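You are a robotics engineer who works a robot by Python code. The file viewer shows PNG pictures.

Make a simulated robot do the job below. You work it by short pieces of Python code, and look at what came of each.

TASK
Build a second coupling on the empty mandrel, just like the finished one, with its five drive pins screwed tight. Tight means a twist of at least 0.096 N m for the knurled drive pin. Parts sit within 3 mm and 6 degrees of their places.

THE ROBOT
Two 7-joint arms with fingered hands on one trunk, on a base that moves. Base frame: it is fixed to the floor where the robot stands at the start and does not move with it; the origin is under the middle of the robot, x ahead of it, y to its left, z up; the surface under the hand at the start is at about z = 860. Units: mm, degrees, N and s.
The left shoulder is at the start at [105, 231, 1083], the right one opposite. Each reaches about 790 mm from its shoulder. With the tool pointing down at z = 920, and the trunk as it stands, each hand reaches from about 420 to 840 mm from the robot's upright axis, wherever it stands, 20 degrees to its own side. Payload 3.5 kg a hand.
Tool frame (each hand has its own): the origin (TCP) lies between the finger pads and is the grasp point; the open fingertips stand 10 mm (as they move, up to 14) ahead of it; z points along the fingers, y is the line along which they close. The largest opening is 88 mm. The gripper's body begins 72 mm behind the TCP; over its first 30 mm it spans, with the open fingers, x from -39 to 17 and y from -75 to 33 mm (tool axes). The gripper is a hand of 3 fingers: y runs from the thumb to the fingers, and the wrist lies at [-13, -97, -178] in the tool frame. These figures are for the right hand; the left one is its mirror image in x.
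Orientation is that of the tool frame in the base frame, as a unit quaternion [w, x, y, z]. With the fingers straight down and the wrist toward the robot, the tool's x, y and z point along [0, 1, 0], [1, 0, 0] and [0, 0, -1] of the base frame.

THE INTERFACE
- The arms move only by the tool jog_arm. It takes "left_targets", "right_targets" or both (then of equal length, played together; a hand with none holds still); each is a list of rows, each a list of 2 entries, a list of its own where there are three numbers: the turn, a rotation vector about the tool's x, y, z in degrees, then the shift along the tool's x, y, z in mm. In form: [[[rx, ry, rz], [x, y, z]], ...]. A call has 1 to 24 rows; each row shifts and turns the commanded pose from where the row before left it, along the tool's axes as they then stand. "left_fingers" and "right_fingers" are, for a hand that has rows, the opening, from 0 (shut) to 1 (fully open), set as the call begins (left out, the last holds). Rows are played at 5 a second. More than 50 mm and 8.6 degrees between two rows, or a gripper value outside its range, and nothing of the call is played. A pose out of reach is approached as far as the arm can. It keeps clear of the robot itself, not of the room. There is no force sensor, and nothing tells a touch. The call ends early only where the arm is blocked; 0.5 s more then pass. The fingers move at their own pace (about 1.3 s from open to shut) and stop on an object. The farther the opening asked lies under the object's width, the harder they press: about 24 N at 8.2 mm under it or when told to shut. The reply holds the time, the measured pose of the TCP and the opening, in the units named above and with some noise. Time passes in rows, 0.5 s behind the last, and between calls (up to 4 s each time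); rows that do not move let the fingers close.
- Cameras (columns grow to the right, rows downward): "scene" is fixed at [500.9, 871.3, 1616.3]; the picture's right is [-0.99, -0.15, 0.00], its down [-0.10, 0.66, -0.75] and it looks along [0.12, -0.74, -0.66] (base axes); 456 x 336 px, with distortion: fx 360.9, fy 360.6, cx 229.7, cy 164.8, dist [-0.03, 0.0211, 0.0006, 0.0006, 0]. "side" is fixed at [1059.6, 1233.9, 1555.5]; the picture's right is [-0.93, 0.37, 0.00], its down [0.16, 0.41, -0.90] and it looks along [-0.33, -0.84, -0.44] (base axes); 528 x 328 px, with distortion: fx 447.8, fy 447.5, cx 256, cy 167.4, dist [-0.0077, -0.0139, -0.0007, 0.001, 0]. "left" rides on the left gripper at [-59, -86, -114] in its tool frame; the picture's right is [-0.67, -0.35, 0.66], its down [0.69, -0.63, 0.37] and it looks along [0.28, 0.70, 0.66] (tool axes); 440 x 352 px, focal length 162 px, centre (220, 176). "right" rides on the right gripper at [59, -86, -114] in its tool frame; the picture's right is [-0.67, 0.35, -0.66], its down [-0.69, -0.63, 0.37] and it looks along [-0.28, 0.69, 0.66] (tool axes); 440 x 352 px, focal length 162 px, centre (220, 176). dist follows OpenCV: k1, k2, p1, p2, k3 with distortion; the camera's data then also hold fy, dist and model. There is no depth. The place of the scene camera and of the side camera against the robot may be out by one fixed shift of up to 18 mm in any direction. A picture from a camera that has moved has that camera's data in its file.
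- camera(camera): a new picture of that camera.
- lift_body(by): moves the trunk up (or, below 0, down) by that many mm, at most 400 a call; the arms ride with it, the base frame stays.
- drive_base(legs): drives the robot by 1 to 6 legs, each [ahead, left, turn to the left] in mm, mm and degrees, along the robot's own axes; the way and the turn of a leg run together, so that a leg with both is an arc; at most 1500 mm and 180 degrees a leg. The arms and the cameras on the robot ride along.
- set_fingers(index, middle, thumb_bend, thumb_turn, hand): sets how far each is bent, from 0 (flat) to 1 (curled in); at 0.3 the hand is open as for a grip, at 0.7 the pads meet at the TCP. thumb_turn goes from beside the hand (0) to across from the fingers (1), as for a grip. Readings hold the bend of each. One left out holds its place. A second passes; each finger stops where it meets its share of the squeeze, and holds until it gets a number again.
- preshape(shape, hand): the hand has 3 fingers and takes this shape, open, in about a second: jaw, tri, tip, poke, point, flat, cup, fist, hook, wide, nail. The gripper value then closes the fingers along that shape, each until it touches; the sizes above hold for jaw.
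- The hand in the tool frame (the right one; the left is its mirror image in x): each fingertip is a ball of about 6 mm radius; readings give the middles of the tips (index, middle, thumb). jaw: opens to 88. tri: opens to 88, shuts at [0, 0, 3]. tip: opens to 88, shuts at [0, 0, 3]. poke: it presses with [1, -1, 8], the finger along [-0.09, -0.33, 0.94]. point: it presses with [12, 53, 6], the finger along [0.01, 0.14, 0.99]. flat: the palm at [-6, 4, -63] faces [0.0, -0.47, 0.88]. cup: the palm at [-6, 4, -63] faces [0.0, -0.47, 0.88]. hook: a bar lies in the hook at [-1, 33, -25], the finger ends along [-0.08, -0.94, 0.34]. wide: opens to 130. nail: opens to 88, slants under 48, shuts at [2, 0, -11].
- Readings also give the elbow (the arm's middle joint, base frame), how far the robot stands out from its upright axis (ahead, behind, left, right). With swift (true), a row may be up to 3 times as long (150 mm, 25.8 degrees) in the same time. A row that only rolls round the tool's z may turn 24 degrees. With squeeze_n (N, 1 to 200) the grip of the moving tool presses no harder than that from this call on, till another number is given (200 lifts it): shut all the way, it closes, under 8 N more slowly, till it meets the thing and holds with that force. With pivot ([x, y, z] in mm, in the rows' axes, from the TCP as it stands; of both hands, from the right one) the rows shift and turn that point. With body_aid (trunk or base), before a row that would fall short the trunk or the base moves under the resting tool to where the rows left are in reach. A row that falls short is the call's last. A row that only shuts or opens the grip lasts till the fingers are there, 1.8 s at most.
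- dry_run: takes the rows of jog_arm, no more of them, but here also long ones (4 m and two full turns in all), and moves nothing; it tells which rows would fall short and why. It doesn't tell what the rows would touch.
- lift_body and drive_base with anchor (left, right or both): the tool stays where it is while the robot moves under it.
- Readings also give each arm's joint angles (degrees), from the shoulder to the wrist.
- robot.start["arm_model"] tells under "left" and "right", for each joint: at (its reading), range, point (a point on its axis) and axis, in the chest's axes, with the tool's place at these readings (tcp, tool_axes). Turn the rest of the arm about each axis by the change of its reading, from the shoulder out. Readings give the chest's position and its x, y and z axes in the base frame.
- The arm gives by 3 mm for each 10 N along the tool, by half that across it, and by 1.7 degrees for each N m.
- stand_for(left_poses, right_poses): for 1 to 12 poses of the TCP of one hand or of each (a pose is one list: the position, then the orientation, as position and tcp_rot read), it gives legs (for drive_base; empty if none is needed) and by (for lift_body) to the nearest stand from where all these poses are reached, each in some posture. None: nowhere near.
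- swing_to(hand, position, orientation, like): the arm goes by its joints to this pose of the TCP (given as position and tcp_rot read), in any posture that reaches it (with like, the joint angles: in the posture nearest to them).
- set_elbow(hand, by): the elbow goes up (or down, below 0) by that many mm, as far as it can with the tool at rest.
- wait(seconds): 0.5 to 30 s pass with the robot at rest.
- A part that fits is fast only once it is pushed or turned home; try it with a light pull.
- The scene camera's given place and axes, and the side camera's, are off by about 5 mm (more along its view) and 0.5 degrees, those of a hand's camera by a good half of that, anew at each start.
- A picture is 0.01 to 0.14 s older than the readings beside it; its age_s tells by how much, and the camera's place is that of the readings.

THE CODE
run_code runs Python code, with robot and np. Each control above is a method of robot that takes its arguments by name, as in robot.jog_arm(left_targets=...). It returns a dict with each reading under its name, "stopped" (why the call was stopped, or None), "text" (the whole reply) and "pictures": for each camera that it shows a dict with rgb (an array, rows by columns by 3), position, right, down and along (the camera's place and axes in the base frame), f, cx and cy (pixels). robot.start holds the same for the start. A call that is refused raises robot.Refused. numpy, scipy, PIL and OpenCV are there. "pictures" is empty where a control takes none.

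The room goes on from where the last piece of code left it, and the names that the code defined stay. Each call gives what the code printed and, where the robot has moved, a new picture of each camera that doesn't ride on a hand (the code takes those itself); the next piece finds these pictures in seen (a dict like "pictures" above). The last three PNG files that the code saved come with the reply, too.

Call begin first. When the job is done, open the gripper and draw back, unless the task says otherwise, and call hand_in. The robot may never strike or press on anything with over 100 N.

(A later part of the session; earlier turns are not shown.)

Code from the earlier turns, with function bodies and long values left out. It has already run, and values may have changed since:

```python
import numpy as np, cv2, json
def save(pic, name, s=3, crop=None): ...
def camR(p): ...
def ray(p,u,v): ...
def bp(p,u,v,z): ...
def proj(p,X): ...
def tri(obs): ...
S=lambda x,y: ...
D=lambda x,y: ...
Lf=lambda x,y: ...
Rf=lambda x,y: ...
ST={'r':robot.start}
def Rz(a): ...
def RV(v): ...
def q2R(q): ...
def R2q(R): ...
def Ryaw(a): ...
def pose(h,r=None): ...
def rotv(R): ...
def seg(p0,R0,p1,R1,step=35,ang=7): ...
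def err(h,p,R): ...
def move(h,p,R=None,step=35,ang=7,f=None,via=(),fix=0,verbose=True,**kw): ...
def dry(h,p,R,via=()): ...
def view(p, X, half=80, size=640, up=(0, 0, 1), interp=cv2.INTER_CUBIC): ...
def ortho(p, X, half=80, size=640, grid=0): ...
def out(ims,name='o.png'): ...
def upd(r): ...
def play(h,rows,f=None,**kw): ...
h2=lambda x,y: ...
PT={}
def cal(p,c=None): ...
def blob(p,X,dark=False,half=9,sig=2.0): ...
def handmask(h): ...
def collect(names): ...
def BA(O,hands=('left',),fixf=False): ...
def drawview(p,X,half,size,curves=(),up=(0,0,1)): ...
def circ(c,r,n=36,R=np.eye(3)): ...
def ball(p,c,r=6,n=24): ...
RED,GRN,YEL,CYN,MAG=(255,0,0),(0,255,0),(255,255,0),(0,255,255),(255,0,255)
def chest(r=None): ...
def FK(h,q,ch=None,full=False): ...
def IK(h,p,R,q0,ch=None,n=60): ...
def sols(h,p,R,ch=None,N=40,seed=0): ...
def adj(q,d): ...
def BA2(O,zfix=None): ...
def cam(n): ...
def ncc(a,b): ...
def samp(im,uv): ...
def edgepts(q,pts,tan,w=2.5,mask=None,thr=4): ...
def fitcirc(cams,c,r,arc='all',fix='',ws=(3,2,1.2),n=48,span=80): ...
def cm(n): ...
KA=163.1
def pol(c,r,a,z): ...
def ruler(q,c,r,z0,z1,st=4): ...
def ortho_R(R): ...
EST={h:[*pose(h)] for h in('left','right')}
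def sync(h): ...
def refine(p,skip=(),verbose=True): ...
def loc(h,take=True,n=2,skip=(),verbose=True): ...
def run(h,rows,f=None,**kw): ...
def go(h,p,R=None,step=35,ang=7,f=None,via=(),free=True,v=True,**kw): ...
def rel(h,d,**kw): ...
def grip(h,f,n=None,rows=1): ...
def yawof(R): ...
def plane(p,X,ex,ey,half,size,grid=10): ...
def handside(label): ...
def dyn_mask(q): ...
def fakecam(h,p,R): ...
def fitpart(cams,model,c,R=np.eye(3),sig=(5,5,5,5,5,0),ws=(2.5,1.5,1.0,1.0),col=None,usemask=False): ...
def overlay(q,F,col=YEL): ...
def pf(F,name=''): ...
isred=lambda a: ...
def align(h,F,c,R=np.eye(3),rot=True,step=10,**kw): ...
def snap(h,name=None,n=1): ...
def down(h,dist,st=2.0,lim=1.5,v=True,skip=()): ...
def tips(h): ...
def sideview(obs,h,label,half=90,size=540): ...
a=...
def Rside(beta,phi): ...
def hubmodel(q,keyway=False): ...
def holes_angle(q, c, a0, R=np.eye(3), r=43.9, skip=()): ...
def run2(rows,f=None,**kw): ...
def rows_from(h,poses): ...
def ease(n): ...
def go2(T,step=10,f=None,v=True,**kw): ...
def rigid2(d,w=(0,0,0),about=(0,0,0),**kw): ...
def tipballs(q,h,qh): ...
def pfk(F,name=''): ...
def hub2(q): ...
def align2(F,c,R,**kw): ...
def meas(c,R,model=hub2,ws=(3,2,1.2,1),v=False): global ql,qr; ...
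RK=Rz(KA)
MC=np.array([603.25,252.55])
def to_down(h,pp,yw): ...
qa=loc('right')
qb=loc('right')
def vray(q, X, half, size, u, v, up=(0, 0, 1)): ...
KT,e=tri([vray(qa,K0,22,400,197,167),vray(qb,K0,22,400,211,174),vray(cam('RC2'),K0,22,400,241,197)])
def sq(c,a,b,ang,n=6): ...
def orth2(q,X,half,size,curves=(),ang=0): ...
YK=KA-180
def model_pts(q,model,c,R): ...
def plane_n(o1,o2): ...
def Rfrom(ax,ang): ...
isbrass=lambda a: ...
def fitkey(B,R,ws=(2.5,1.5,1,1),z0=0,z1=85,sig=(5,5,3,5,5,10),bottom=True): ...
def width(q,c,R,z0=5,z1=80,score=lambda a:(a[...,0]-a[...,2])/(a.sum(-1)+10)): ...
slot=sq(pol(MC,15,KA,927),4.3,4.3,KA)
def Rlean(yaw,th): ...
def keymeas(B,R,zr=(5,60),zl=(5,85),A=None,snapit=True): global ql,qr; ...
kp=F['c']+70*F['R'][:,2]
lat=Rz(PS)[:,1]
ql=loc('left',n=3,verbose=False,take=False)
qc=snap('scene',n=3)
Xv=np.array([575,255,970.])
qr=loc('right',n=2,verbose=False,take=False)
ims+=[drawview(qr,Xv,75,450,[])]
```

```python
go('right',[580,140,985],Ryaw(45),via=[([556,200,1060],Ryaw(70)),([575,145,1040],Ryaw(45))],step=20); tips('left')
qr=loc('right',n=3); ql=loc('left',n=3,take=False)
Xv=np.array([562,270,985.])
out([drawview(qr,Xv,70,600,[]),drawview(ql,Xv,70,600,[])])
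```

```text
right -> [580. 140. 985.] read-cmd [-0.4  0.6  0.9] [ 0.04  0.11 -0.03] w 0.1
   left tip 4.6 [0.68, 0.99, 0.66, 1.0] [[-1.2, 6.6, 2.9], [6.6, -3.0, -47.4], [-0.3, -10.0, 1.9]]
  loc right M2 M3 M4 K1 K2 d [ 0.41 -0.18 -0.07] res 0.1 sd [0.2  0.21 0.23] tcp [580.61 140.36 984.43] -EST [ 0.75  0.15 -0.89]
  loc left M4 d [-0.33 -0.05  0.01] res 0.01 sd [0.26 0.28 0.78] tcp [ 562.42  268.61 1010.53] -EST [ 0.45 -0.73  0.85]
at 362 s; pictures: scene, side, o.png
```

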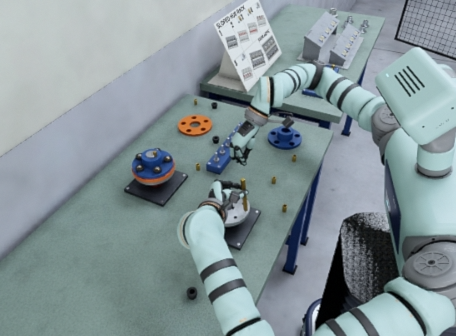

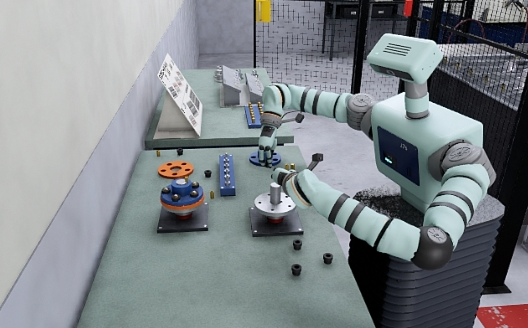

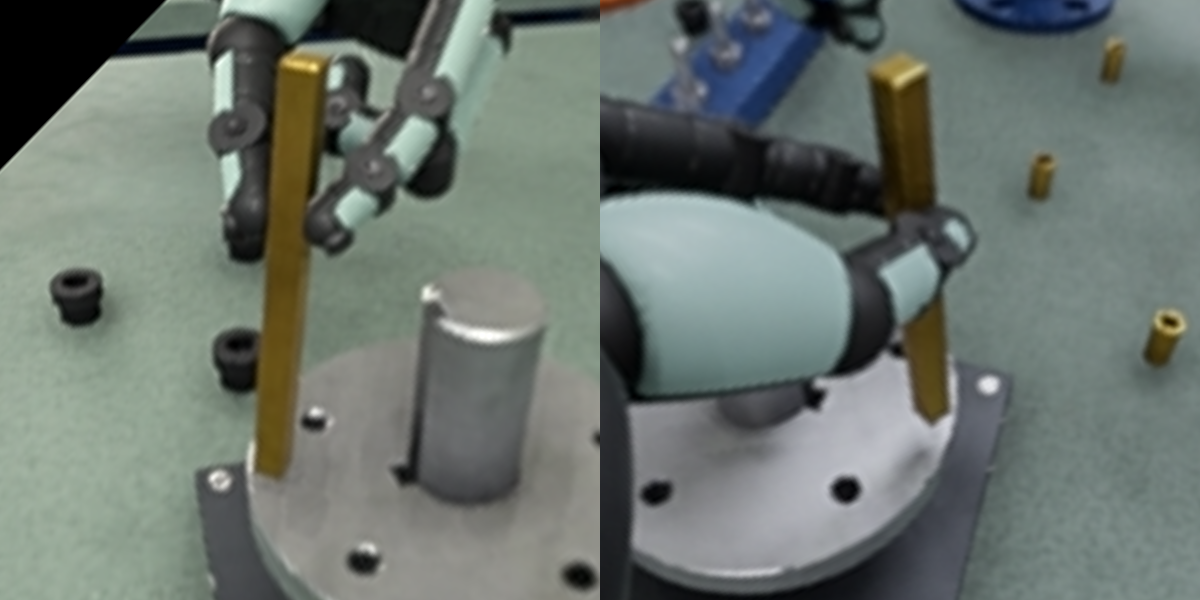

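```python
B,e=tri([vray(qr,Xv,70,600,272,470),vray(ql,Xv,70,600,333,413)]); T_,e2=tri([vray(qr,Xv,70,600,303,63),vray(ql,Xv,70,600,299,70)]); print(B,e,T_,e2,np.linalg.norm(T_-B))
ax=(T_-B)/np.linalg.norm(T_-B)
colf=lambda a,b:isbrass(a)^isbrass(b)
def KEYF(q):
    m=[dict(t='b',a=3.95,z0=0,z1=107,zb=0.3,bottom=True)]
    return m
def keytop(F,L=108): 
    c=F['c']+L*F['R'][:,2]; return (c+sq(np.zeros(3),3.7,3.7,0)@F['R'].T,MAG)
def keyfit(B,R,twist=6):
    best=None
    for da in ((-12,0,12) if twist else (0,)):
        F=fitpart([qr,ql],KEYF,B,R@Rz(da),sig=(5,5,3,5,5,twist),ws=(3,2,1.2,1,1),col=colf)
        sc=F['res']/sum(F['n'])
        if best is None or sc<best[0]: best=(sc,F)
    F=best[1]; pfk(F,'key'); print('  key rel',Rz(-KA)@(F['c']-[*MC,0]),'widths',np.round(width(qr,F['c'],F['R'],5,60)[::3],2),np.round(width(ql,F['c'],F['R'],85,104)[::3],2))
    return F
F=keyfit(B,Rfrom(ax,-48))
out([drawview(qr,Xv,70,500,[overlay(qr,F,CYN),keytop(F)]),drawview(ql,Xv,70,500,[overlay(ql,F,CYN),keytop(F)]),drawview(ql,T_,12,500,[keytop(F)])])
```

```text
[552.63 268.07 935.76] [0.11, 0.11] [ 561.77  267.5  1042.64] [0.4, 0.4] 107.2722336373099
key c [552.75 267.95 937.35] tilt [-0.91  5.53] ang -43.98 n [90, 65] res 0.14
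  key rel [ 52.79  -0.05 937.35] widths [   9.82 -116.88] [11.01 85.93]
at 362 s; pictures: o.png
```

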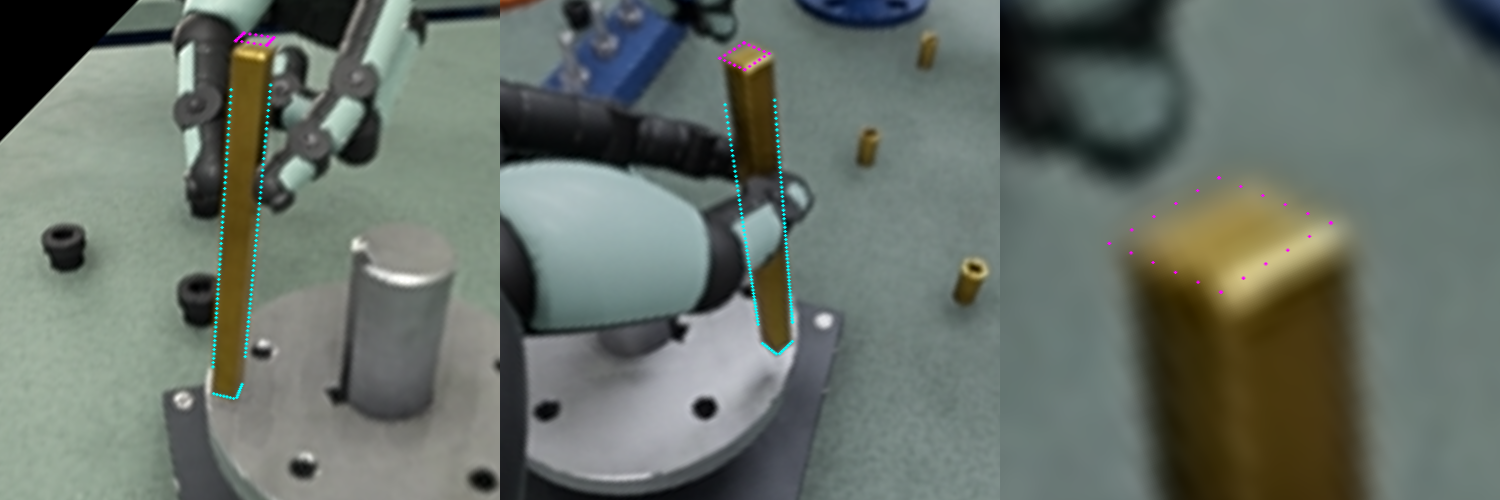

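```python
def KEYF(q): return [dict(t='b',a=3.95,z0=0,z1=105,zb=0.3,bottom=True)]
def keytop(F,L=106.5): 
    c=F['c']+L*F['R'][:,2]; return (c+sq(np.zeros(3),3.7,3.7,0)@F['R'].T,MAG)
F['R']=Rfrom(F['R'][:,2],-46)
tgt=pol(MC,28,KA,937)
align('left',F,tgt,Rz(YK),step=8,ang=4); tips('left')
qr=loc('right',n=3,verbose=False); ql=loc('left',n=3,take=False)
F=keyfit(tgt,Rz(YK))
Xv=F['c']+[0,0,50]
out([drawview(qr,Xv,70,500,[overlay(qr,F,CYN),keytop(F)]),drawview(ql,Xv,70,500,[overlay(ql,F,CYN),keytop(F)]),orth2(ql,F['c']+106.5*F['R'][:,2],10,500,[keytop(F)],YK)])
```

```text
left -> [ 578.26  261.96 1009.9 ] read-cmd [-0.76 -0.86  1.6 ] [ 0.27  0.29 -0.32] w 4.6
   left tip 4.6 [0.68, 0.99, 0.67, 1.0] [[-1.2, 6.6, 2.9], [6.6, -3.0, -47.4], [-0.3, -10.0, 1.9]]
  loc left M3 M4 K2 d [-1.7   1.79  0.64] res 0.1 sd [0.22 0.21 0.41] tcp [ 578.16  260.96 1010.15] -EST [-0.09 -1.    0.25]
key c [575.97 259.9  936.59] tilt [ 0.23 -0.02] ang -27.64 n [107, 77] res 0.14
  key rel [ 28.23   0.9  936.59] widths [   9.32 -125.27] [ 11.42 122.89]
at 364 s; pictures: scene, side, o.png
```

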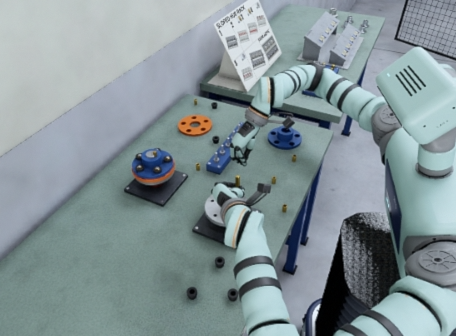

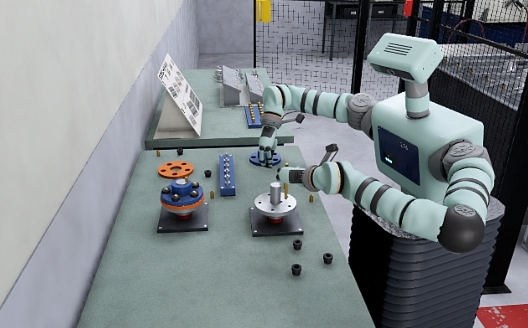

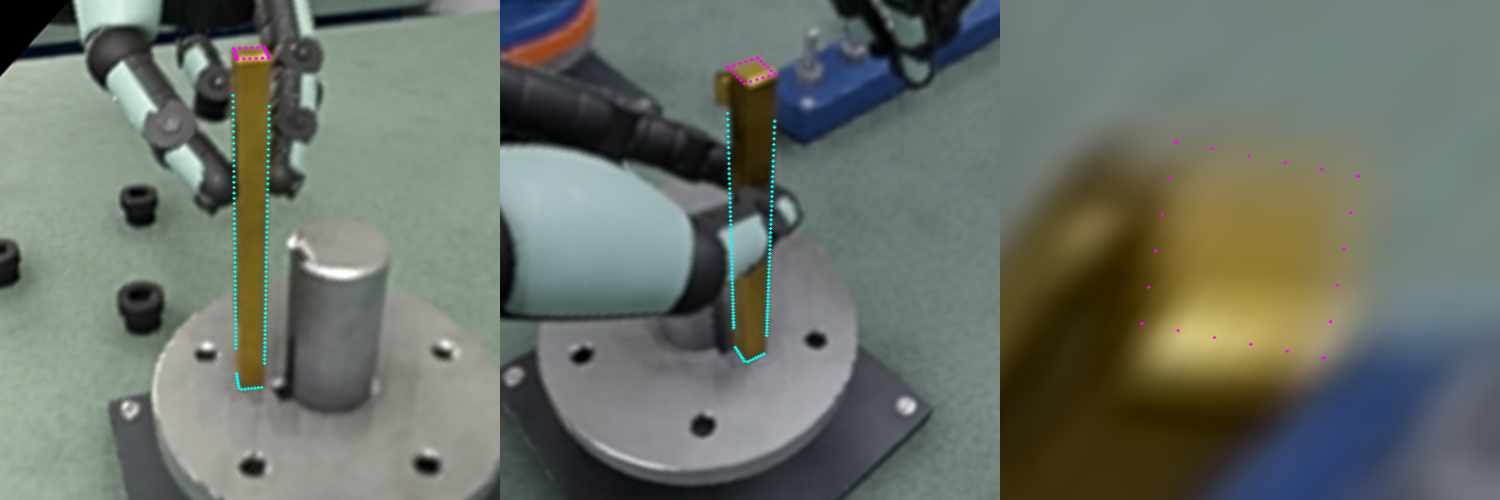

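```python
F['R']=Rfrom(F['R'][:,2],-21)
tgt=pol(MC,28,KA,988); align('left',F,tgt,Rz(YK),step=10,ang=4,v=False)
rel('left',pol((0,0),-12.7,KA,0),step=6); tgt=pol(MC,15.3,KA,988)
tips('left')
qr=loc('right',n=3,verbose=False); ql=loc('left',n=3,take=False)
def KEYF(q): return [dict(t='b',a=3.95,z0=0,z1=105 if q is ql else 70,zb=0.3,bottom=True)]
F=keyfit(tgt,Rz(YK),twist=0)
groove=sq(pol(MC,15,KA,982),4.3,4.3,KA)
Xv=F['c']+[0,0,0]
out([drawview(q,Xv,25,500,[overlay(q,F,CYN),(groove,RED)]) for q in (qr,ql)]+[orth2(ql,F['c']+106.5*F['R'][:,2],10,500,[keytop(F)],YK)])
```

```text
left -> [ 590.74  259.51 1061.3 ] read-cmd [ 0.36 -0.01 -0.1 ] [ 0.25  0.1  -0.12] w 5.2
   left tip 5.2 [0.68, 0.99, 0.66, 1.0] [[-1.2, 6.6, 2.9], [6.6, -3.0, -47.4], [-1.1, -10.7, 2.1]]
  loc left M1 M3 M4 K1 K2 d [-0.37  0.3  -0.77] res 0.11 sd [0.26 0.24 0.37] tcp [ 591.    259.7  1061.09] -EST [ 0.26  0.18 -0.22]
key c [586.   259.16 987.22] tilt [0.64 2.25] ang -16.9 n [84, 76] res 0.22
  key rel [ 18.43  -1.31 987.22] widths [   9.49 -128.07] [ 10.93 126.2 ]
at 367 s; pictures: scene, side, o.png
```

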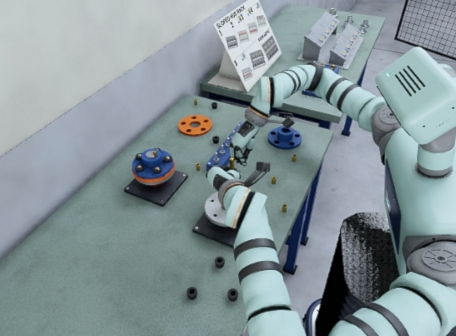

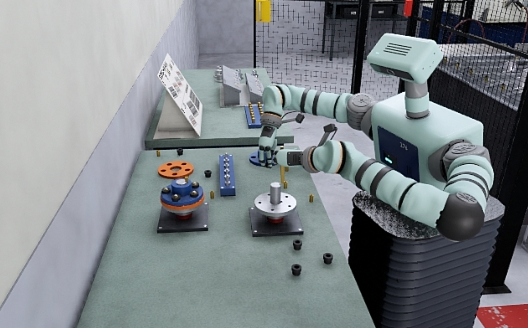

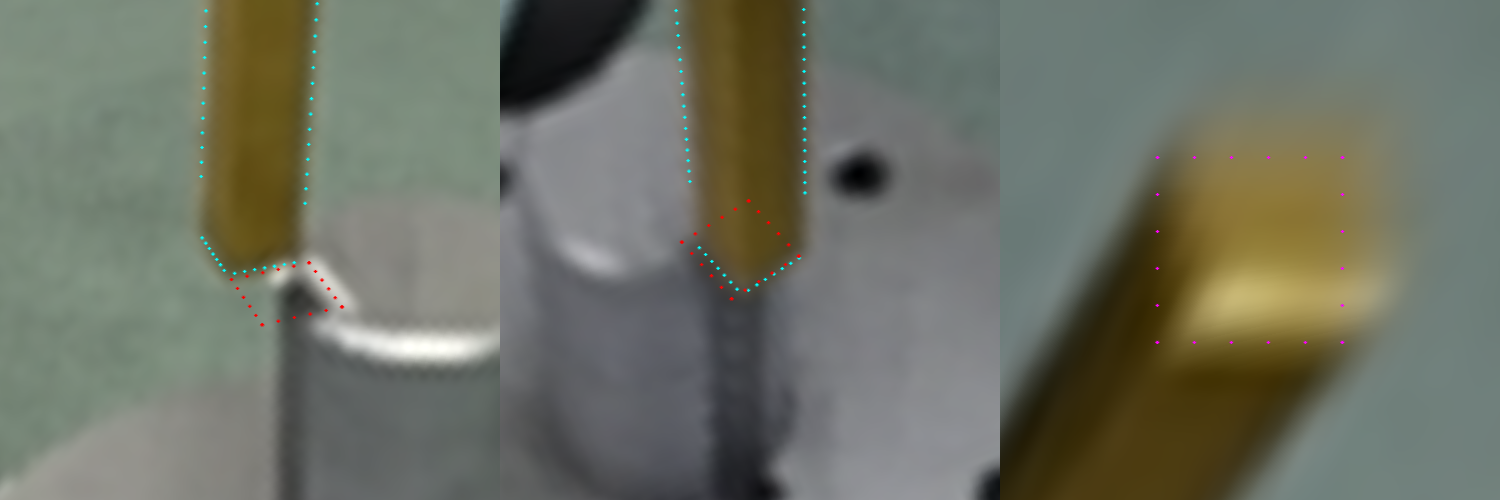

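```python
def keystep(tgt,F=None,rot=True,show=False):
    global qr,ql
    if F is not None: align('left',F,tgt,Rz(YK),step=6,ang=4,v=False,rot=rot)
    qr=loc('right',n=2,verbose=False); ql=loc('left',n=2,take=False,verbose=False)
    return keyfit(tgt,Rz(YK),twist=0)
F['R']=Rfrom(F['R'][:,2],-15)
F=keystep(pol(MC,15.0,KA,985),F)
F=keystep(pol(MC,14.9,KA,983),F)
rel('left',[0,0,-3],v=False); F=keystep(pol(MC,15,KA,980))
rel('left',[0,0,-3],v=False); F=keystep(pol(MC,15,KA,977)); tips('left')
out([drawview(q,F['c'],25,500,[overlay(q,F,CYN),(groove,RED)]) for q in (qr,ql)])
```

```text
key c [590.98 254.74 985.45] tilt [-1.35 -2.29] ang -16.89 n [81, 75] res 0.26
  key rel [ 12.38   1.47 985.45] widths [   9.45 -130.25] [ 10.87 127.02]
key c [588.17 256.37 983.49] tilt [-0.42 -0.11] ang -16.9 n [81, 72] res 0.26
  key rel [ 15.54   0.73 983.49] widths [   9.45 -129.22] [ 10.98 125.38]
key c [586.69 256.88 979.73] tilt [0.58 1.79] ang -16.9 n [78, 73] res 0.2
  key rel [ 17.1    0.67 979.73] widths [   9.29 -128.7 ] [ 11.   124.78]
key c [586.21 257.16 976.63] tilt [1.16 2.25] ang -16.89 n [84, 78] res 0.2
  key rel [ 17.64   0.54 976.63] widths [   9.27 -128.53] [ 11.07 124.78]
   left tip 4.4 [0.68, 0.99, 0.67, 1.0] [[-1.2, 6.6, 2.9], [6.6, -3.0, -47.4], [-0.8, -10.2, 2.5]]
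at 370 s; pictures: scene, side, o.png
```

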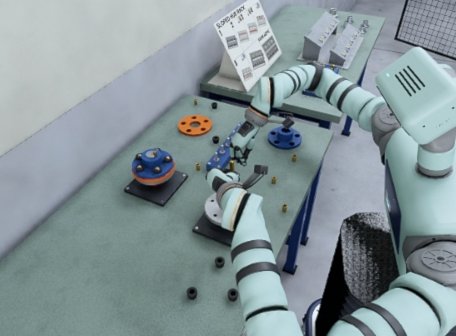

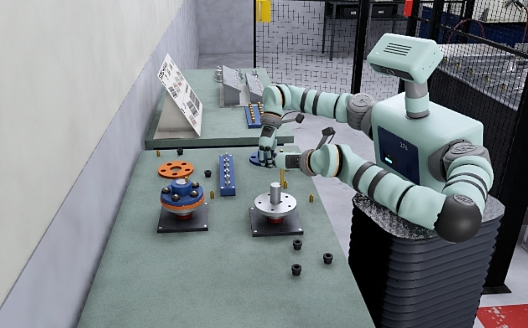

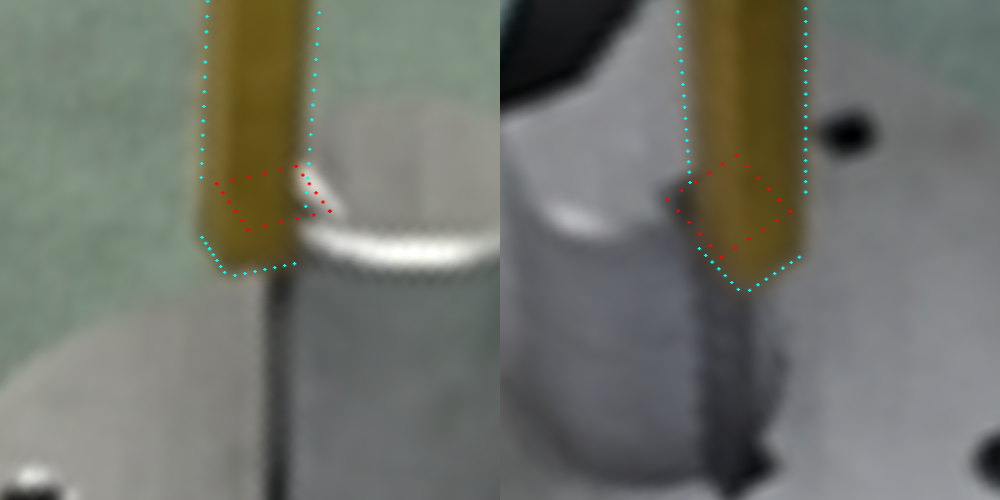

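```python
def kvec(r,t,z): return Rz(KA)@np.array([r,t,z])
align('left',F,pol(MC,14.2,KA,974),Rz(YK),step=6,ang=4,v=False)
F=keystep(pol(MC,15,KA,974))
for i in range(3):
    rel('left',[0,0,-12],step=4,v=False); F=keystep(F['c']-[0,0,12])
    print('   pinch rel',Rz(-KA)@(F['c']+71*F['R'][:,2]-[*MC,0]))
tips('left')
out([drawview(q,F['c']+[0,0,20],45,500,[overlay(q,F,CYN),(groove,RED),(slot,RED)]) for q in (qr,ql)])
```

```text
key c [585.9  257.08 974.3 ] tilt [-0.51  2.9 ] ang -16.93 n [84, 77] res 0.21
  key rel [ 17.92   0.71 974.3 ] widths [   9.49 -128.5 ] [ 10.89 124.87]
key c [585.51 257.61 961.88] tilt [0.47 3.16] ang -16.91 n [81, 77] res 0.16
  key rel [ 18.44   0.32 961.88] widths [   9.41 -128.28] [ 10.87 124.96]
   pinch rel [  14.52   -0.27 1032.77]
key c [584.73 257.13 949.88] tilt [-0.4  3.5] ang -16.94 n [82, 72] res 0.17
  key rel [ 19.05   1.   949.88] widths [   9.38 -128.23] [ 10.79 124.43]
   pinch rel [  15.05   -0.74 1020.75]
key c [583.84 256.53 935.99] tilt [-1.27  3.9 ] ang -16.97 n [77, 72] res 0.2
  key rel [ 19.73   1.83 935.99] widths [   9.74 -128.09] [ 10.53 123.95]
   pinch rel [  15.55   -1.08 1006.81]
   left tip 4.4 [0.68, 0.99, 0.67, 1.0] [[-1.2, 6.6, 2.9], [6.6, -3.0, -47.4], [-0.8, -10.2, 2.5]]
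at 374 s; pictures: scene, side, o.png
```

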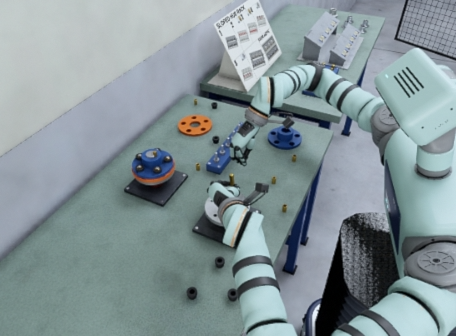

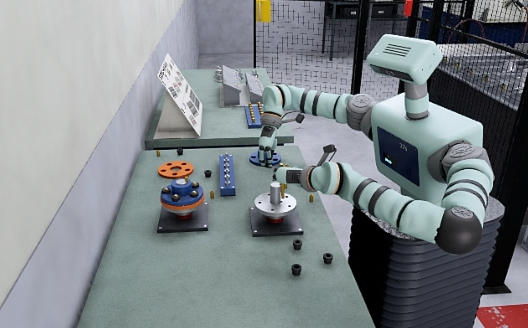

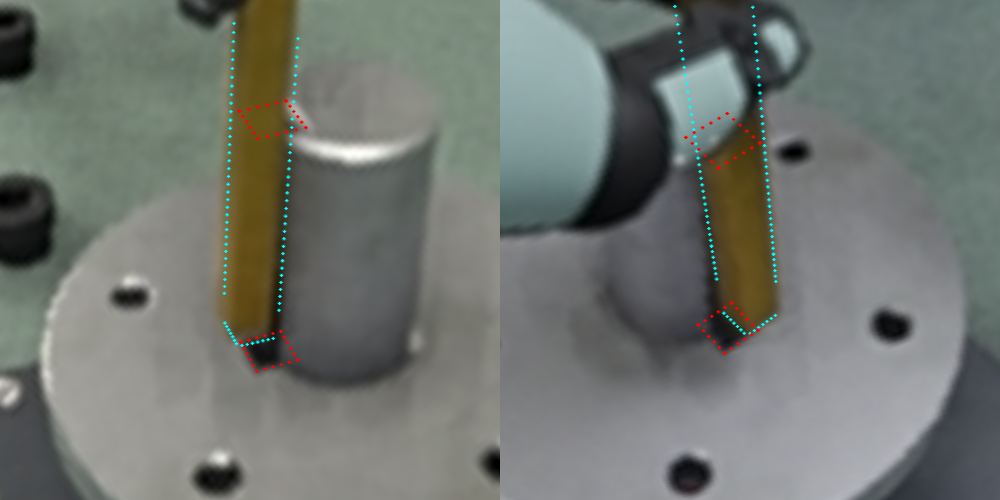

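```python
import matplotlib; matplotlib.use('Agg'); import matplotlib.pyplot as plt
def profile(q,c,R,z0,z1,half=9):
    ax=R[:,2]; d=q['position']-c; lat=np.cross(ax,d); lat/=np.linalg.norm(lat); s=np.arange(-half,half+.01,0.1)
    pr=np.mean([samp(q['rgb'],proj(q,c+z*ax+s[:,None]*lat)) for z in np.arange(z0,z1,0.5)],0); return s,pr,np.degrees(np.arctan2(d[1],d[0]))
qr=loc('right',n=4,verbose=False); ql=loc('left',n=4,take=False,verbose=False)
fig,a=plt.subplots(2,3,figsize=(15,7)); a=a.ravel()
for ax_,(q,c,R,z0,z1,nm) in zip(a,[(qr,F['c'],F['R'],10,60,'R key'),(ql,F['c'],F['R'],88,102,'L key'),(qb,KT-[0,0,70],np.eye(3),30,60,'ref rack'),(qa,KT-[0,0,70],np.eye(3),30,60,'ref rack')]):
    s,pr,az=profile(q,c,R,z0,z1)
    for i,cn in enumerate('rgb'): ax_.plot(s,pr[:,i],cn)
    ax_.set_title('%s az %.1f'%(nm,az)); ax_.grid(); ax_.set_xticks(range(-8,9))
# groove: unwrap the mandrel's surface
for ax_,n in zip(a[4:],['L7','LC0']):
    q=cam(n); A=np.arange(120,210,0.5)
    pr=np.mean([samp(q['rgb'],proj(q,np.array([pol(MC,15,t,z) for t in A]))) for z in np.arange(935,975,0.5)],0)
    ax_.plot(A,pr.mean(1)); ax_.grid(); ax_.set_title(n+' az %.1f'%np.degrees(np.arctan2(*(q['position'][:2]-MC)[::-1])))
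plt.tight_layout(); plt.savefig('o.png',dpi=90); plt.close()
```

```text
Traceback (most recent call last):
  File "code83", line 2, in <module>
    import matplotlib; matplotlib.use('Agg'); import matplotlib.pyplot as plt
    ^^^^^^^^^^^^^^^^^
ModuleNotFoundError: No module named 'matplotlib'
at 374 s; pictures: none, as the robot has not moved
```

```python
def profile(q,c,R,z0,z1,half=9):
    ax=R[:,2]; d=q['position']-c; lat=np.cross(ax,d); lat/=np.linalg.norm(lat); s=np.arange(-half,half+.01,0.1)
    pr=np.mean([samp(q['rgb'],proj(q,c+z*ax+s[:,None]*lat)) for z in np.arange(z0,z1,0.5)],0); return s,pr,np.degrees(np.arctan2(d[1],d[0]))
def plot(x,ys,title='',tick=1,W=480,H=300,cols=((220,0,0),(0,160,0),(0,0,220))):
    im=np.full((H,W,3),255,np.uint8); ys=np.array(ys,float).reshape(len(x),-1); lo,hi=ys.min(),ys.max()
    X=lambda v:(v-x[0])/(x[-1]-x[0])*(W-1)
    for t in np.arange(np.ceil(x[0]/tick)*tick,x[-1],tick):
        cv2.line(im,(int(X(t)),0),(int(X(t)),H),(215,215,215),1); cv2.putText(im,'%g'%t,(int(X(t))-6,H-4),0,0.35,(0,0,0),1)
    for i in range(ys.shape[1]):
        cv2.polylines(im,[np.c_[X(x),(H-20)-(ys[:,i]-lo)/(hi-lo+1e-9)*(H-40)].astype(np.int32)],False,cols[i%3],1,cv2.LINE_AA)
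    cv2.putText(im,title+' [%.1f..%.1f]'%(lo,hi),(4,14),0,0.45,(0,0,0),1); return im
qr=loc('right',n=4,verbose=False); ql=loc('left',n=4,take=False,verbose=False)
ims=[]
for (q,c,R,z0,z1,nm) in [(qr,F['c'],F['R'],10,60,'R key'),(ql,F['c'],F['R'],88,102,'L key'),(qb,KT-[0,0,70],np.eye(3),30,60,'ref rack'),(qa,KT-[0,0,70],np.eye(3),30,60,'ref rack')]:
    s,pr,az=profile(q,c,R,z0,z1); ims.append(plot(s,pr,'%s az %.1f'%(nm,az)))
for n in ['L7','LC0']:
    q=cam(n); A=np.arange(120,210,0.5)
    pr=np.mean([samp(q['rgb'],proj(q,np.array([pol(MC,15,t,z) for t in A]))) for z in np.arange(935,975,0.5)],0)
    ims.append(plot(A,pr.mean(1),n+' az %.1f'%np.degrees(np.arctan2(*(q['position'][:2]-MC)[::-1])),5))
out([ims[:3],ims[3:]])
```

```text
at 374 s; pictures: o.png
```

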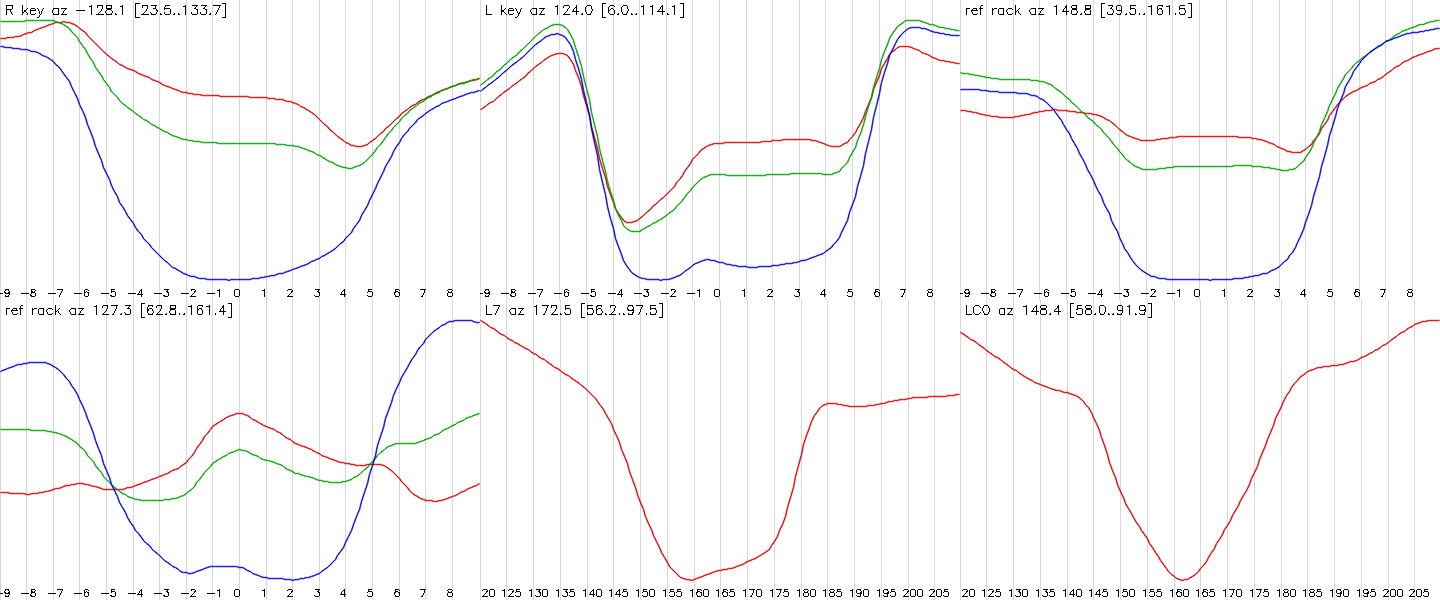

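```python
pin_=F['c']+71*F['R'][:,2]
def turn_about(h,c,w,d=(0,0,0),**kw):
    dR=RV(w); p,R=EST[h]; return go(h,np.array(c)+dR@(p-c)+np.array(d),dR@R,free=False,v=False,**kw)
turn_about('left',pin_,[0,0,9],kvec(1.5,1.0,1),step=3,ang=4)
F=keystep(F['c']); print('   pinch rel',Rz(-KA)@(F['c']+71*F['R'][:,2]-[*MC,0]))
rel('left',kvec(-2,0,0),v=False)
F=keystep(F['c']); print('   pinch rel',Rz(-KA)@(F['c']+71*F['R'][:,2]-[*MC,0])); tips('left')
s,pr,az=profile(ql,F['c'],F['R'],88,102)
out([drawview(q,F['c']+[0,0,20],45,400,[overlay(q,F,CYN),(groove,RED),(slot,RED)]) for q in (qr,ql)]+[plot(s,pr,'az %.1f'%az,H=400)])
```

```text
key c [586.46 258.89 938.08] tilt [2.06 1.37] ang -16.87 n [56, 69] res 0.25
  key rel [ 17.91  -1.18 938.08] widths [   9.63 -128.31] [  9.89 135.52]
   pinch rel [  15.55    0.77 1009.02]
key c [588.59 256.53 938.79] tilt [-0.13  0.5 ] ang -16.9 n [59, 79] res 0.19
  key rel [ 15.18   0.45 938.79] widths [   8.78 -129.34] [ 10.2  134.95]
   pinch rel [  14.63    0.13 1009.78]
   left tip 4.4 [0.68, 0.99, 0.67, 1.0] [[-1.2, 6.6, 2.9], [6.6, -3.0, -47.4], [-0.6, -10.2, 2.5]]
at 375 s; pictures: scene, side, o.png
```

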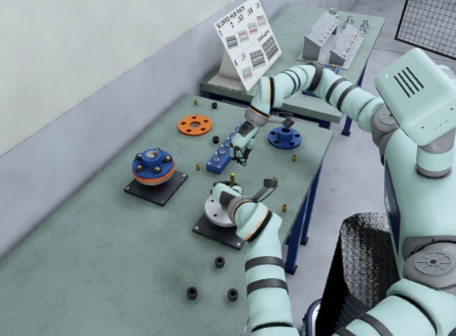

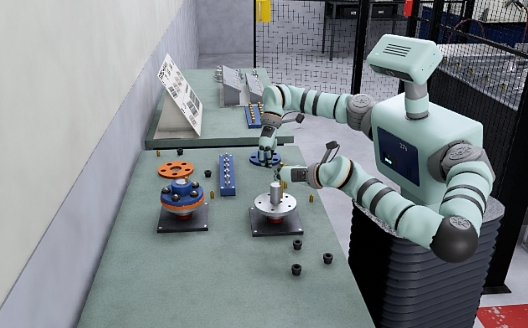

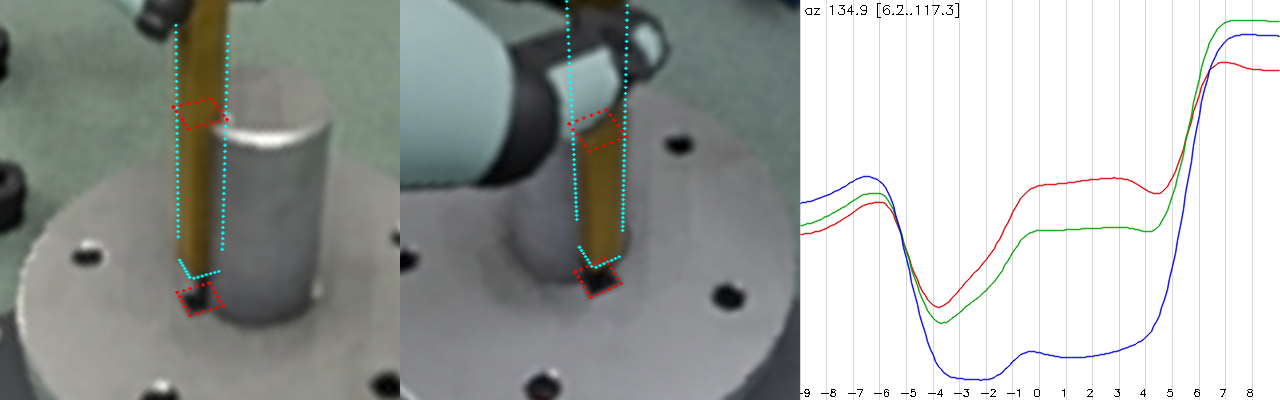

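```python
def keytopz():
    global qr,ql
    qr=loc('right',n=2,verbose=False); ql=loc('left',n=2,take=False,verbose=False)
    z=np.arange(975,1060,0.2); pr=samp(qr['rgb'],proj(qr,np.array([pol(MC,15,KA,t) for t in z]))); m=isbrass(pr)
    return z[np.where(m)[0].max()], ql['tcp'][2]
print(keytopz())
for i in range(6):
    rel('left',[0,0,-3],v=False,free=False); print(keytopz(),EST['left'][0][2])
tips('left')
out([drawview(q,pol(MC,15,KA,975),65,550,[]) for q in (qr,ql)])
```

```text
(np.float64(1047.2000000000164), np.float64(1013.4080779974616))
(np.float64(1044.0000000000157), np.float64(1009.754753668597)) 1010.2438225052757
(np.float64(1042.6000000000154), np.float64(1007.3907325635395)) 1007.2438225052757
(np.float64(1038.8000000000145), np.float64(1003.9694078212349)) 1004.2438225052757
(np.float64(1036.200000000014), np.float64(1001.5365385014564)) 1001.2438225052757
(np.float64(1032.8000000000131), np.float64(997.687701419923)) 998.2438225052757
(np.float64(1030.6000000000126), np.float64(995.4017522007966)) 995.2438225052757
   left tip 4.3 [0.68, 0.99, 0.67, 1.0] [[-1.2, 6.6, 2.9], [6.6, -3.0, -47.4], [-1.2, -10.2, 1.4]]
at 378 s; pictures: scene, side, o.png
```

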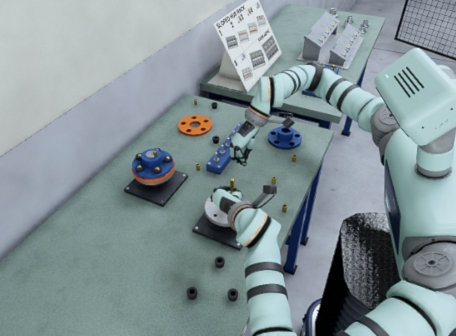

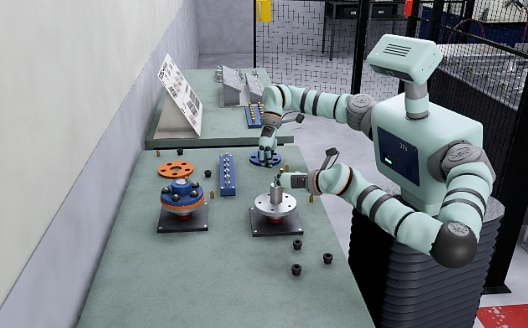

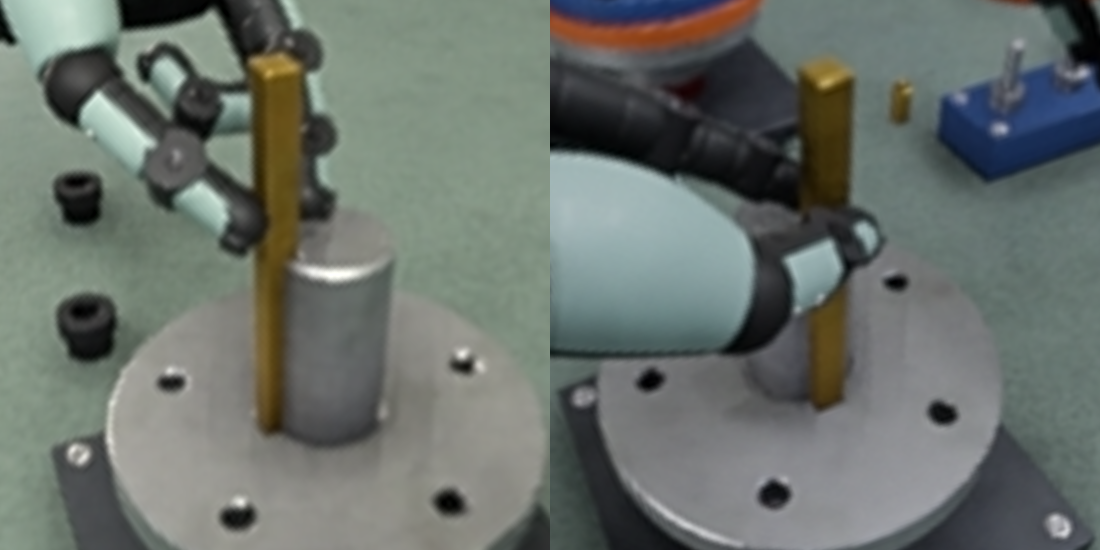

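```python
for i in range(2):
    rel('left',[0,0,-2],v=False,free=False); print(keytopz(),EST['left'][0][2])
grip('left',11/88,rows=3); print(keytopz())
upd(robot.wait(seconds=1)); print(keytopz())
out([drawview(q,pol(MC,15,KA,975),65,500,[]) for q in (qr,ql)])
```

```text
(np.float64(1029.0000000000123), np.float64(993.3128353869702)) 993.2438225052757
(np.float64(1027.800000000012), np.float64(991.7489966783718)) 991.2438225052757
  grip left 8.9 [[-0.8, 10.4, 4.7], [7.3, -4.0, -41.4], [-0.2, -12.7, 3.2]]
(np.float64(997.000000000005), np.float64(991.6857995572288))
(np.float64(997.000000000005), np.float64(991.801587413994))
at 382 s; pictures: scene, side, o.png
```

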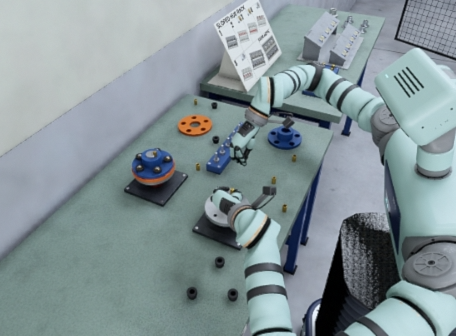

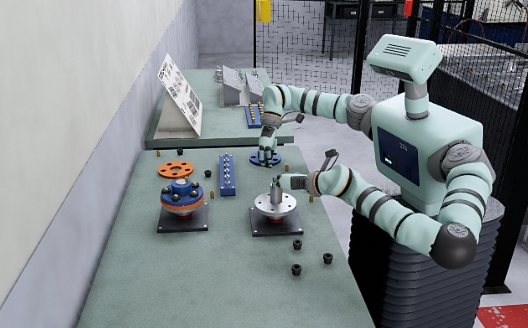

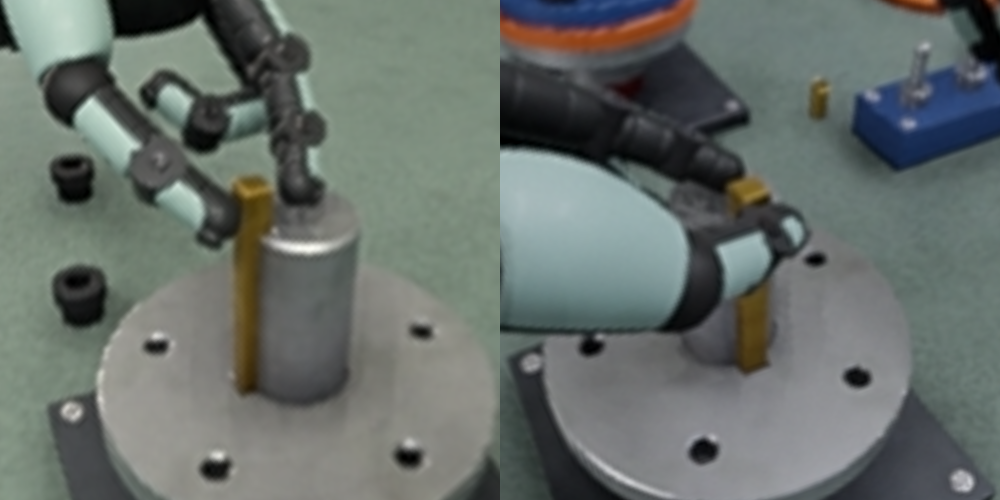

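```python
go('left',EST['left'][0]+[0,0,30],None,f=24/88,step=6)
go('left',[640,380,1040],Ryaw(-50),via=[(EST['left'][0]+[10,50,20],None)])
go('right',[640,-20,1000],Ryaw(0),via=[([580,120,1030],Ryaw(40))],f=0.35)
qr=loc('right',n=3); ql=loc('left',n=3)
F=fitpart([ql],hub2,[*MC,927],RK,sig=(3,3,3,0,0,3)); pfk(F,'hub')
print(holes_angle(ql,[*MC,926.5],KA))
rk0=(PT['K1']+PT['K2'])/2; rk1=(PT['K3']+PT['K4'])/2; ru=(rk1-rk0); ru[2]=0; print(np.linalg.norm(ru)); ru/=np.linalg.norm(ru)
P1,e=tri([(cam('L6'),*proj(cam('L6'),[674,39,921])[0])]*1+[(qr,*proj(qr,[674,39,921])[0])])
pins0=[rk0+ru*(17+42*i) for i in range(5)]
out([drawview(q,[*pins0[i][:2],905],30,400,[(circ([*pins0[i][:2],z],r_),c) for z,r_,c in [(887.5,9,YEL),(897,9,YEL),(922,4,RED)]]) for q,i in [(cam('L6'),0),(qr,0),(qr,1),(qa,4)]])
```

```text
left -> [ 592.2   258.89 1021.24] read-cmd [-0.8   0.21 -1.54] [ 0.22  0.11 -0.14] w 19.8
left -> [ 640.  380. 1040.] read-cmd [-2.3 -1.4  0.1] [ 0.18  0.19 -0.01] w 19.8
right -> [ 640.  -20. 1000.] read-cmd [-0.4 -1.   1.5] [-0.08 -0.24  0.08] w 28.2
  loc right M2 F1 F2 K1 K2 K3 K4 d [-0.04  0.32 -0.59] res 0.19 sd [0.17 0.22 0.16] tcp [ 639.84  -21.06 1000.5 ] -EST [-0.02 -0.71 -0.03]
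  loc left M1 M3 M4 F1 F2 K1 K2 d [-0.47 -0.74  0.57] res 0.11 sd [0.26 0.25 0.4 ] tcp [ 638.19  378.54 1039.28] -EST [-1.   -0.97 -0.76]
hub c [603.43 253.   927.23] tilt [-0.  0.] ang 161.47 n [146] res 0.17
(np.float64(163.46), array([603.36, 252.36]), array([0.19, 0.19, 0.16, 0.19]))
244.51618133297325
at 389 s; pictures: scene, side, o.png
```

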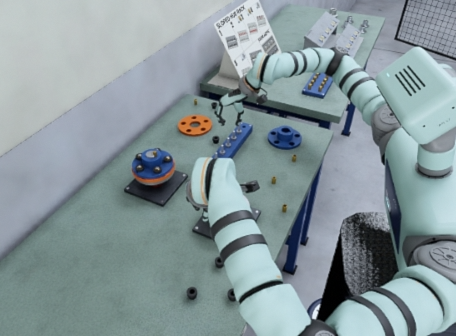

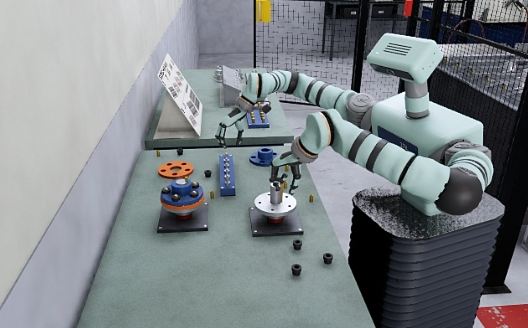

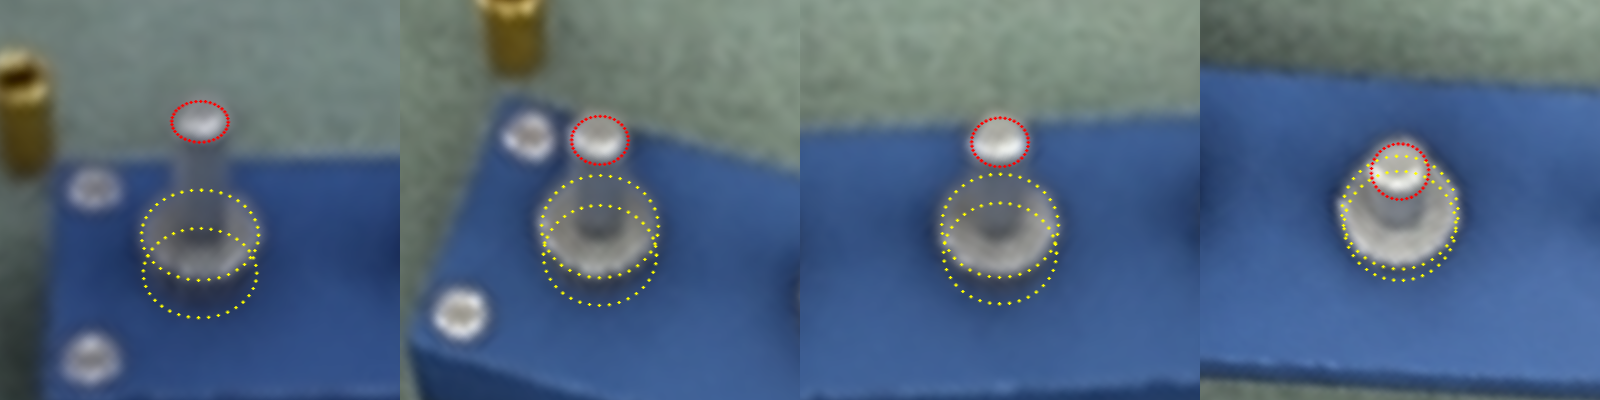

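```python
PINM=lambda q:[dict(t='c',z=9.5,r=8.9,span=180),dict(t='c',z=34.5,r=3.7,arc='far',span=110,ds=1.0)]
pv=[cm(n) for n in ['L5','L6','RC1','RC2','RC3','RC4','RC5','RD7']]+[qr,qa,qb]
PINS=[]
for i in range(5):
    F=fitpart(pv,PINM,[*pins0[i][:2],887.5],sig=(3,3,2,0,0,0),ws=(1.5,1,1),usemask=True); PINS.append(F['c']); print(i,F['c'],F['c']-pins0[i],F['res'])
upd(robot.preshape(shape='tri',hand='right'))
c=PINS[0]
go('right',[c[0],c[1],945],Ryaw(YK),f=32/88); loc('right')
go('right',[c[0],c[1],912],Ryaw(YK),step=10); loc('right')
go('right',[c[0],c[1],897.5],Ryaw(YK),step=5); qr=loc('right',take=False); tips('right')
ims=[drawview(qr,c+[0,0,12],30,450,[(circ(c+[0,0,9.5],9),YEL)])]
grip('right',0.0,8,rows=1); grip('right',0.0,rows=3); qr=loc('right',take=False)
ims+=[drawview(qr,c+[0,0,12],30,450,[(circ(c+[0,0,9.5],9),YEL)])]
rel('right',[0,0,30],step=4); tips('right'); qr=loc('right')
ims+=[drawview(qr,c+[0,0,36],30,450,[(circ(c+[0,0,39.5],9),YEL)])]
out(ims)
```

```text
0 [674.27  38.   888.24] [ 0.12  0.1  -0.39] 0.24
1 [662.32  -2.34 887.82] [ 0.26 -0.02 -0.81] 0.26
2 [650.25 -42.61 888.34] [ 0.27 -0.07 -0.29] 0.26
3 [638.28 -83.03 888.5 ] [ 0.38 -0.26 -0.13] 0.29
4 [ 625.98 -123.12  888.47] [ 0.18 -0.12 -0.16] 0.26
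right -> [674.27  38.   945.  ] read-cmd [-1.17  1.2  -0.5 ] [-0.23  0.12 -0.19] w 36.0
  loc right F1 F2 K1 K2 K3 d [-0.69  0.24 -1.28] res 0.13 sd [0.13 0.13 0.15] tcp [674.25  39.2  943.53] -EST [ 0.39  0.78 -1.3 ]
right -> [674.27  38.   912.  ] read-cmd [-0.17 -0.8   1.6 ] [ 0.18  0.14 -0.09] w 32.7
  loc right F1 F2 K1 K2 K3 d [-0.2   0.11 -0.04] res 0.1 sd [0.11 0.1  0.12] tcp [674.59  37.27 912.77] -EST [ 0.32 -0.73  0.77]
right -> [674.27  38.   897.5 ] read-cmd [-0.47 -0.9   2.  ] [-0.23  0.12 -0.19] w 32.7
  loc right F1 F2 K1 K2 K3 K4 d [-0.91  0.63 -1.61] res 0.19 sd [0.09 0.1  0.1 ] tcp [674.53  36.91 897.36] -EST [ 0.26 -1.09 -0.14]
   right tri 32.7 [0.55, 0.55, 0.55, 1.0] [[6.9, 21.0, 4.0], [-8.0, 21.6, 2.5], [-0.1, -22.6, 3.1]]
  grip right 10.2 [[8.0, 9.3, 4.8], [-7.9, 10.3, 2.4], [-0.1, -14.8, 2.8]]
  grip right 9.6 [[8.0, 9.3, 4.8], [-6.9, 9.5, 2.7], [-0.1, -14.0, 2.5]]
  loc right F1 F2 K1 K2 K3 d [-1.14  0.64 -1.59] res 0.13 sd [0.1  0.1  0.11] tcp [674.45  37.06 897.48] -EST [ 0.18 -0.94 -0.02]
right -> [674.27  38.   927.5 ] read-cmd [-0.37 -1.2   1.9 ] [-0.16  0.02 -0.19] w 7.7
   right tri 7.7 [0.66, 0.66, 0.64, 1.0] [[8.0, 9.3, 4.8], [-6.9, 9.5, 2.7], [0.5, -14.2, 2.6]]
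  loc right F1 F2 K1 K2 K3 d [-0.55  0.32 -1.62] res 0.1 sd [0.12 0.12 0.14] tcp [674.58  36.87 928.18] -EST [ 0.31 -1.13  0.68]
at 397 s; pictures: scene, side, o.png
```

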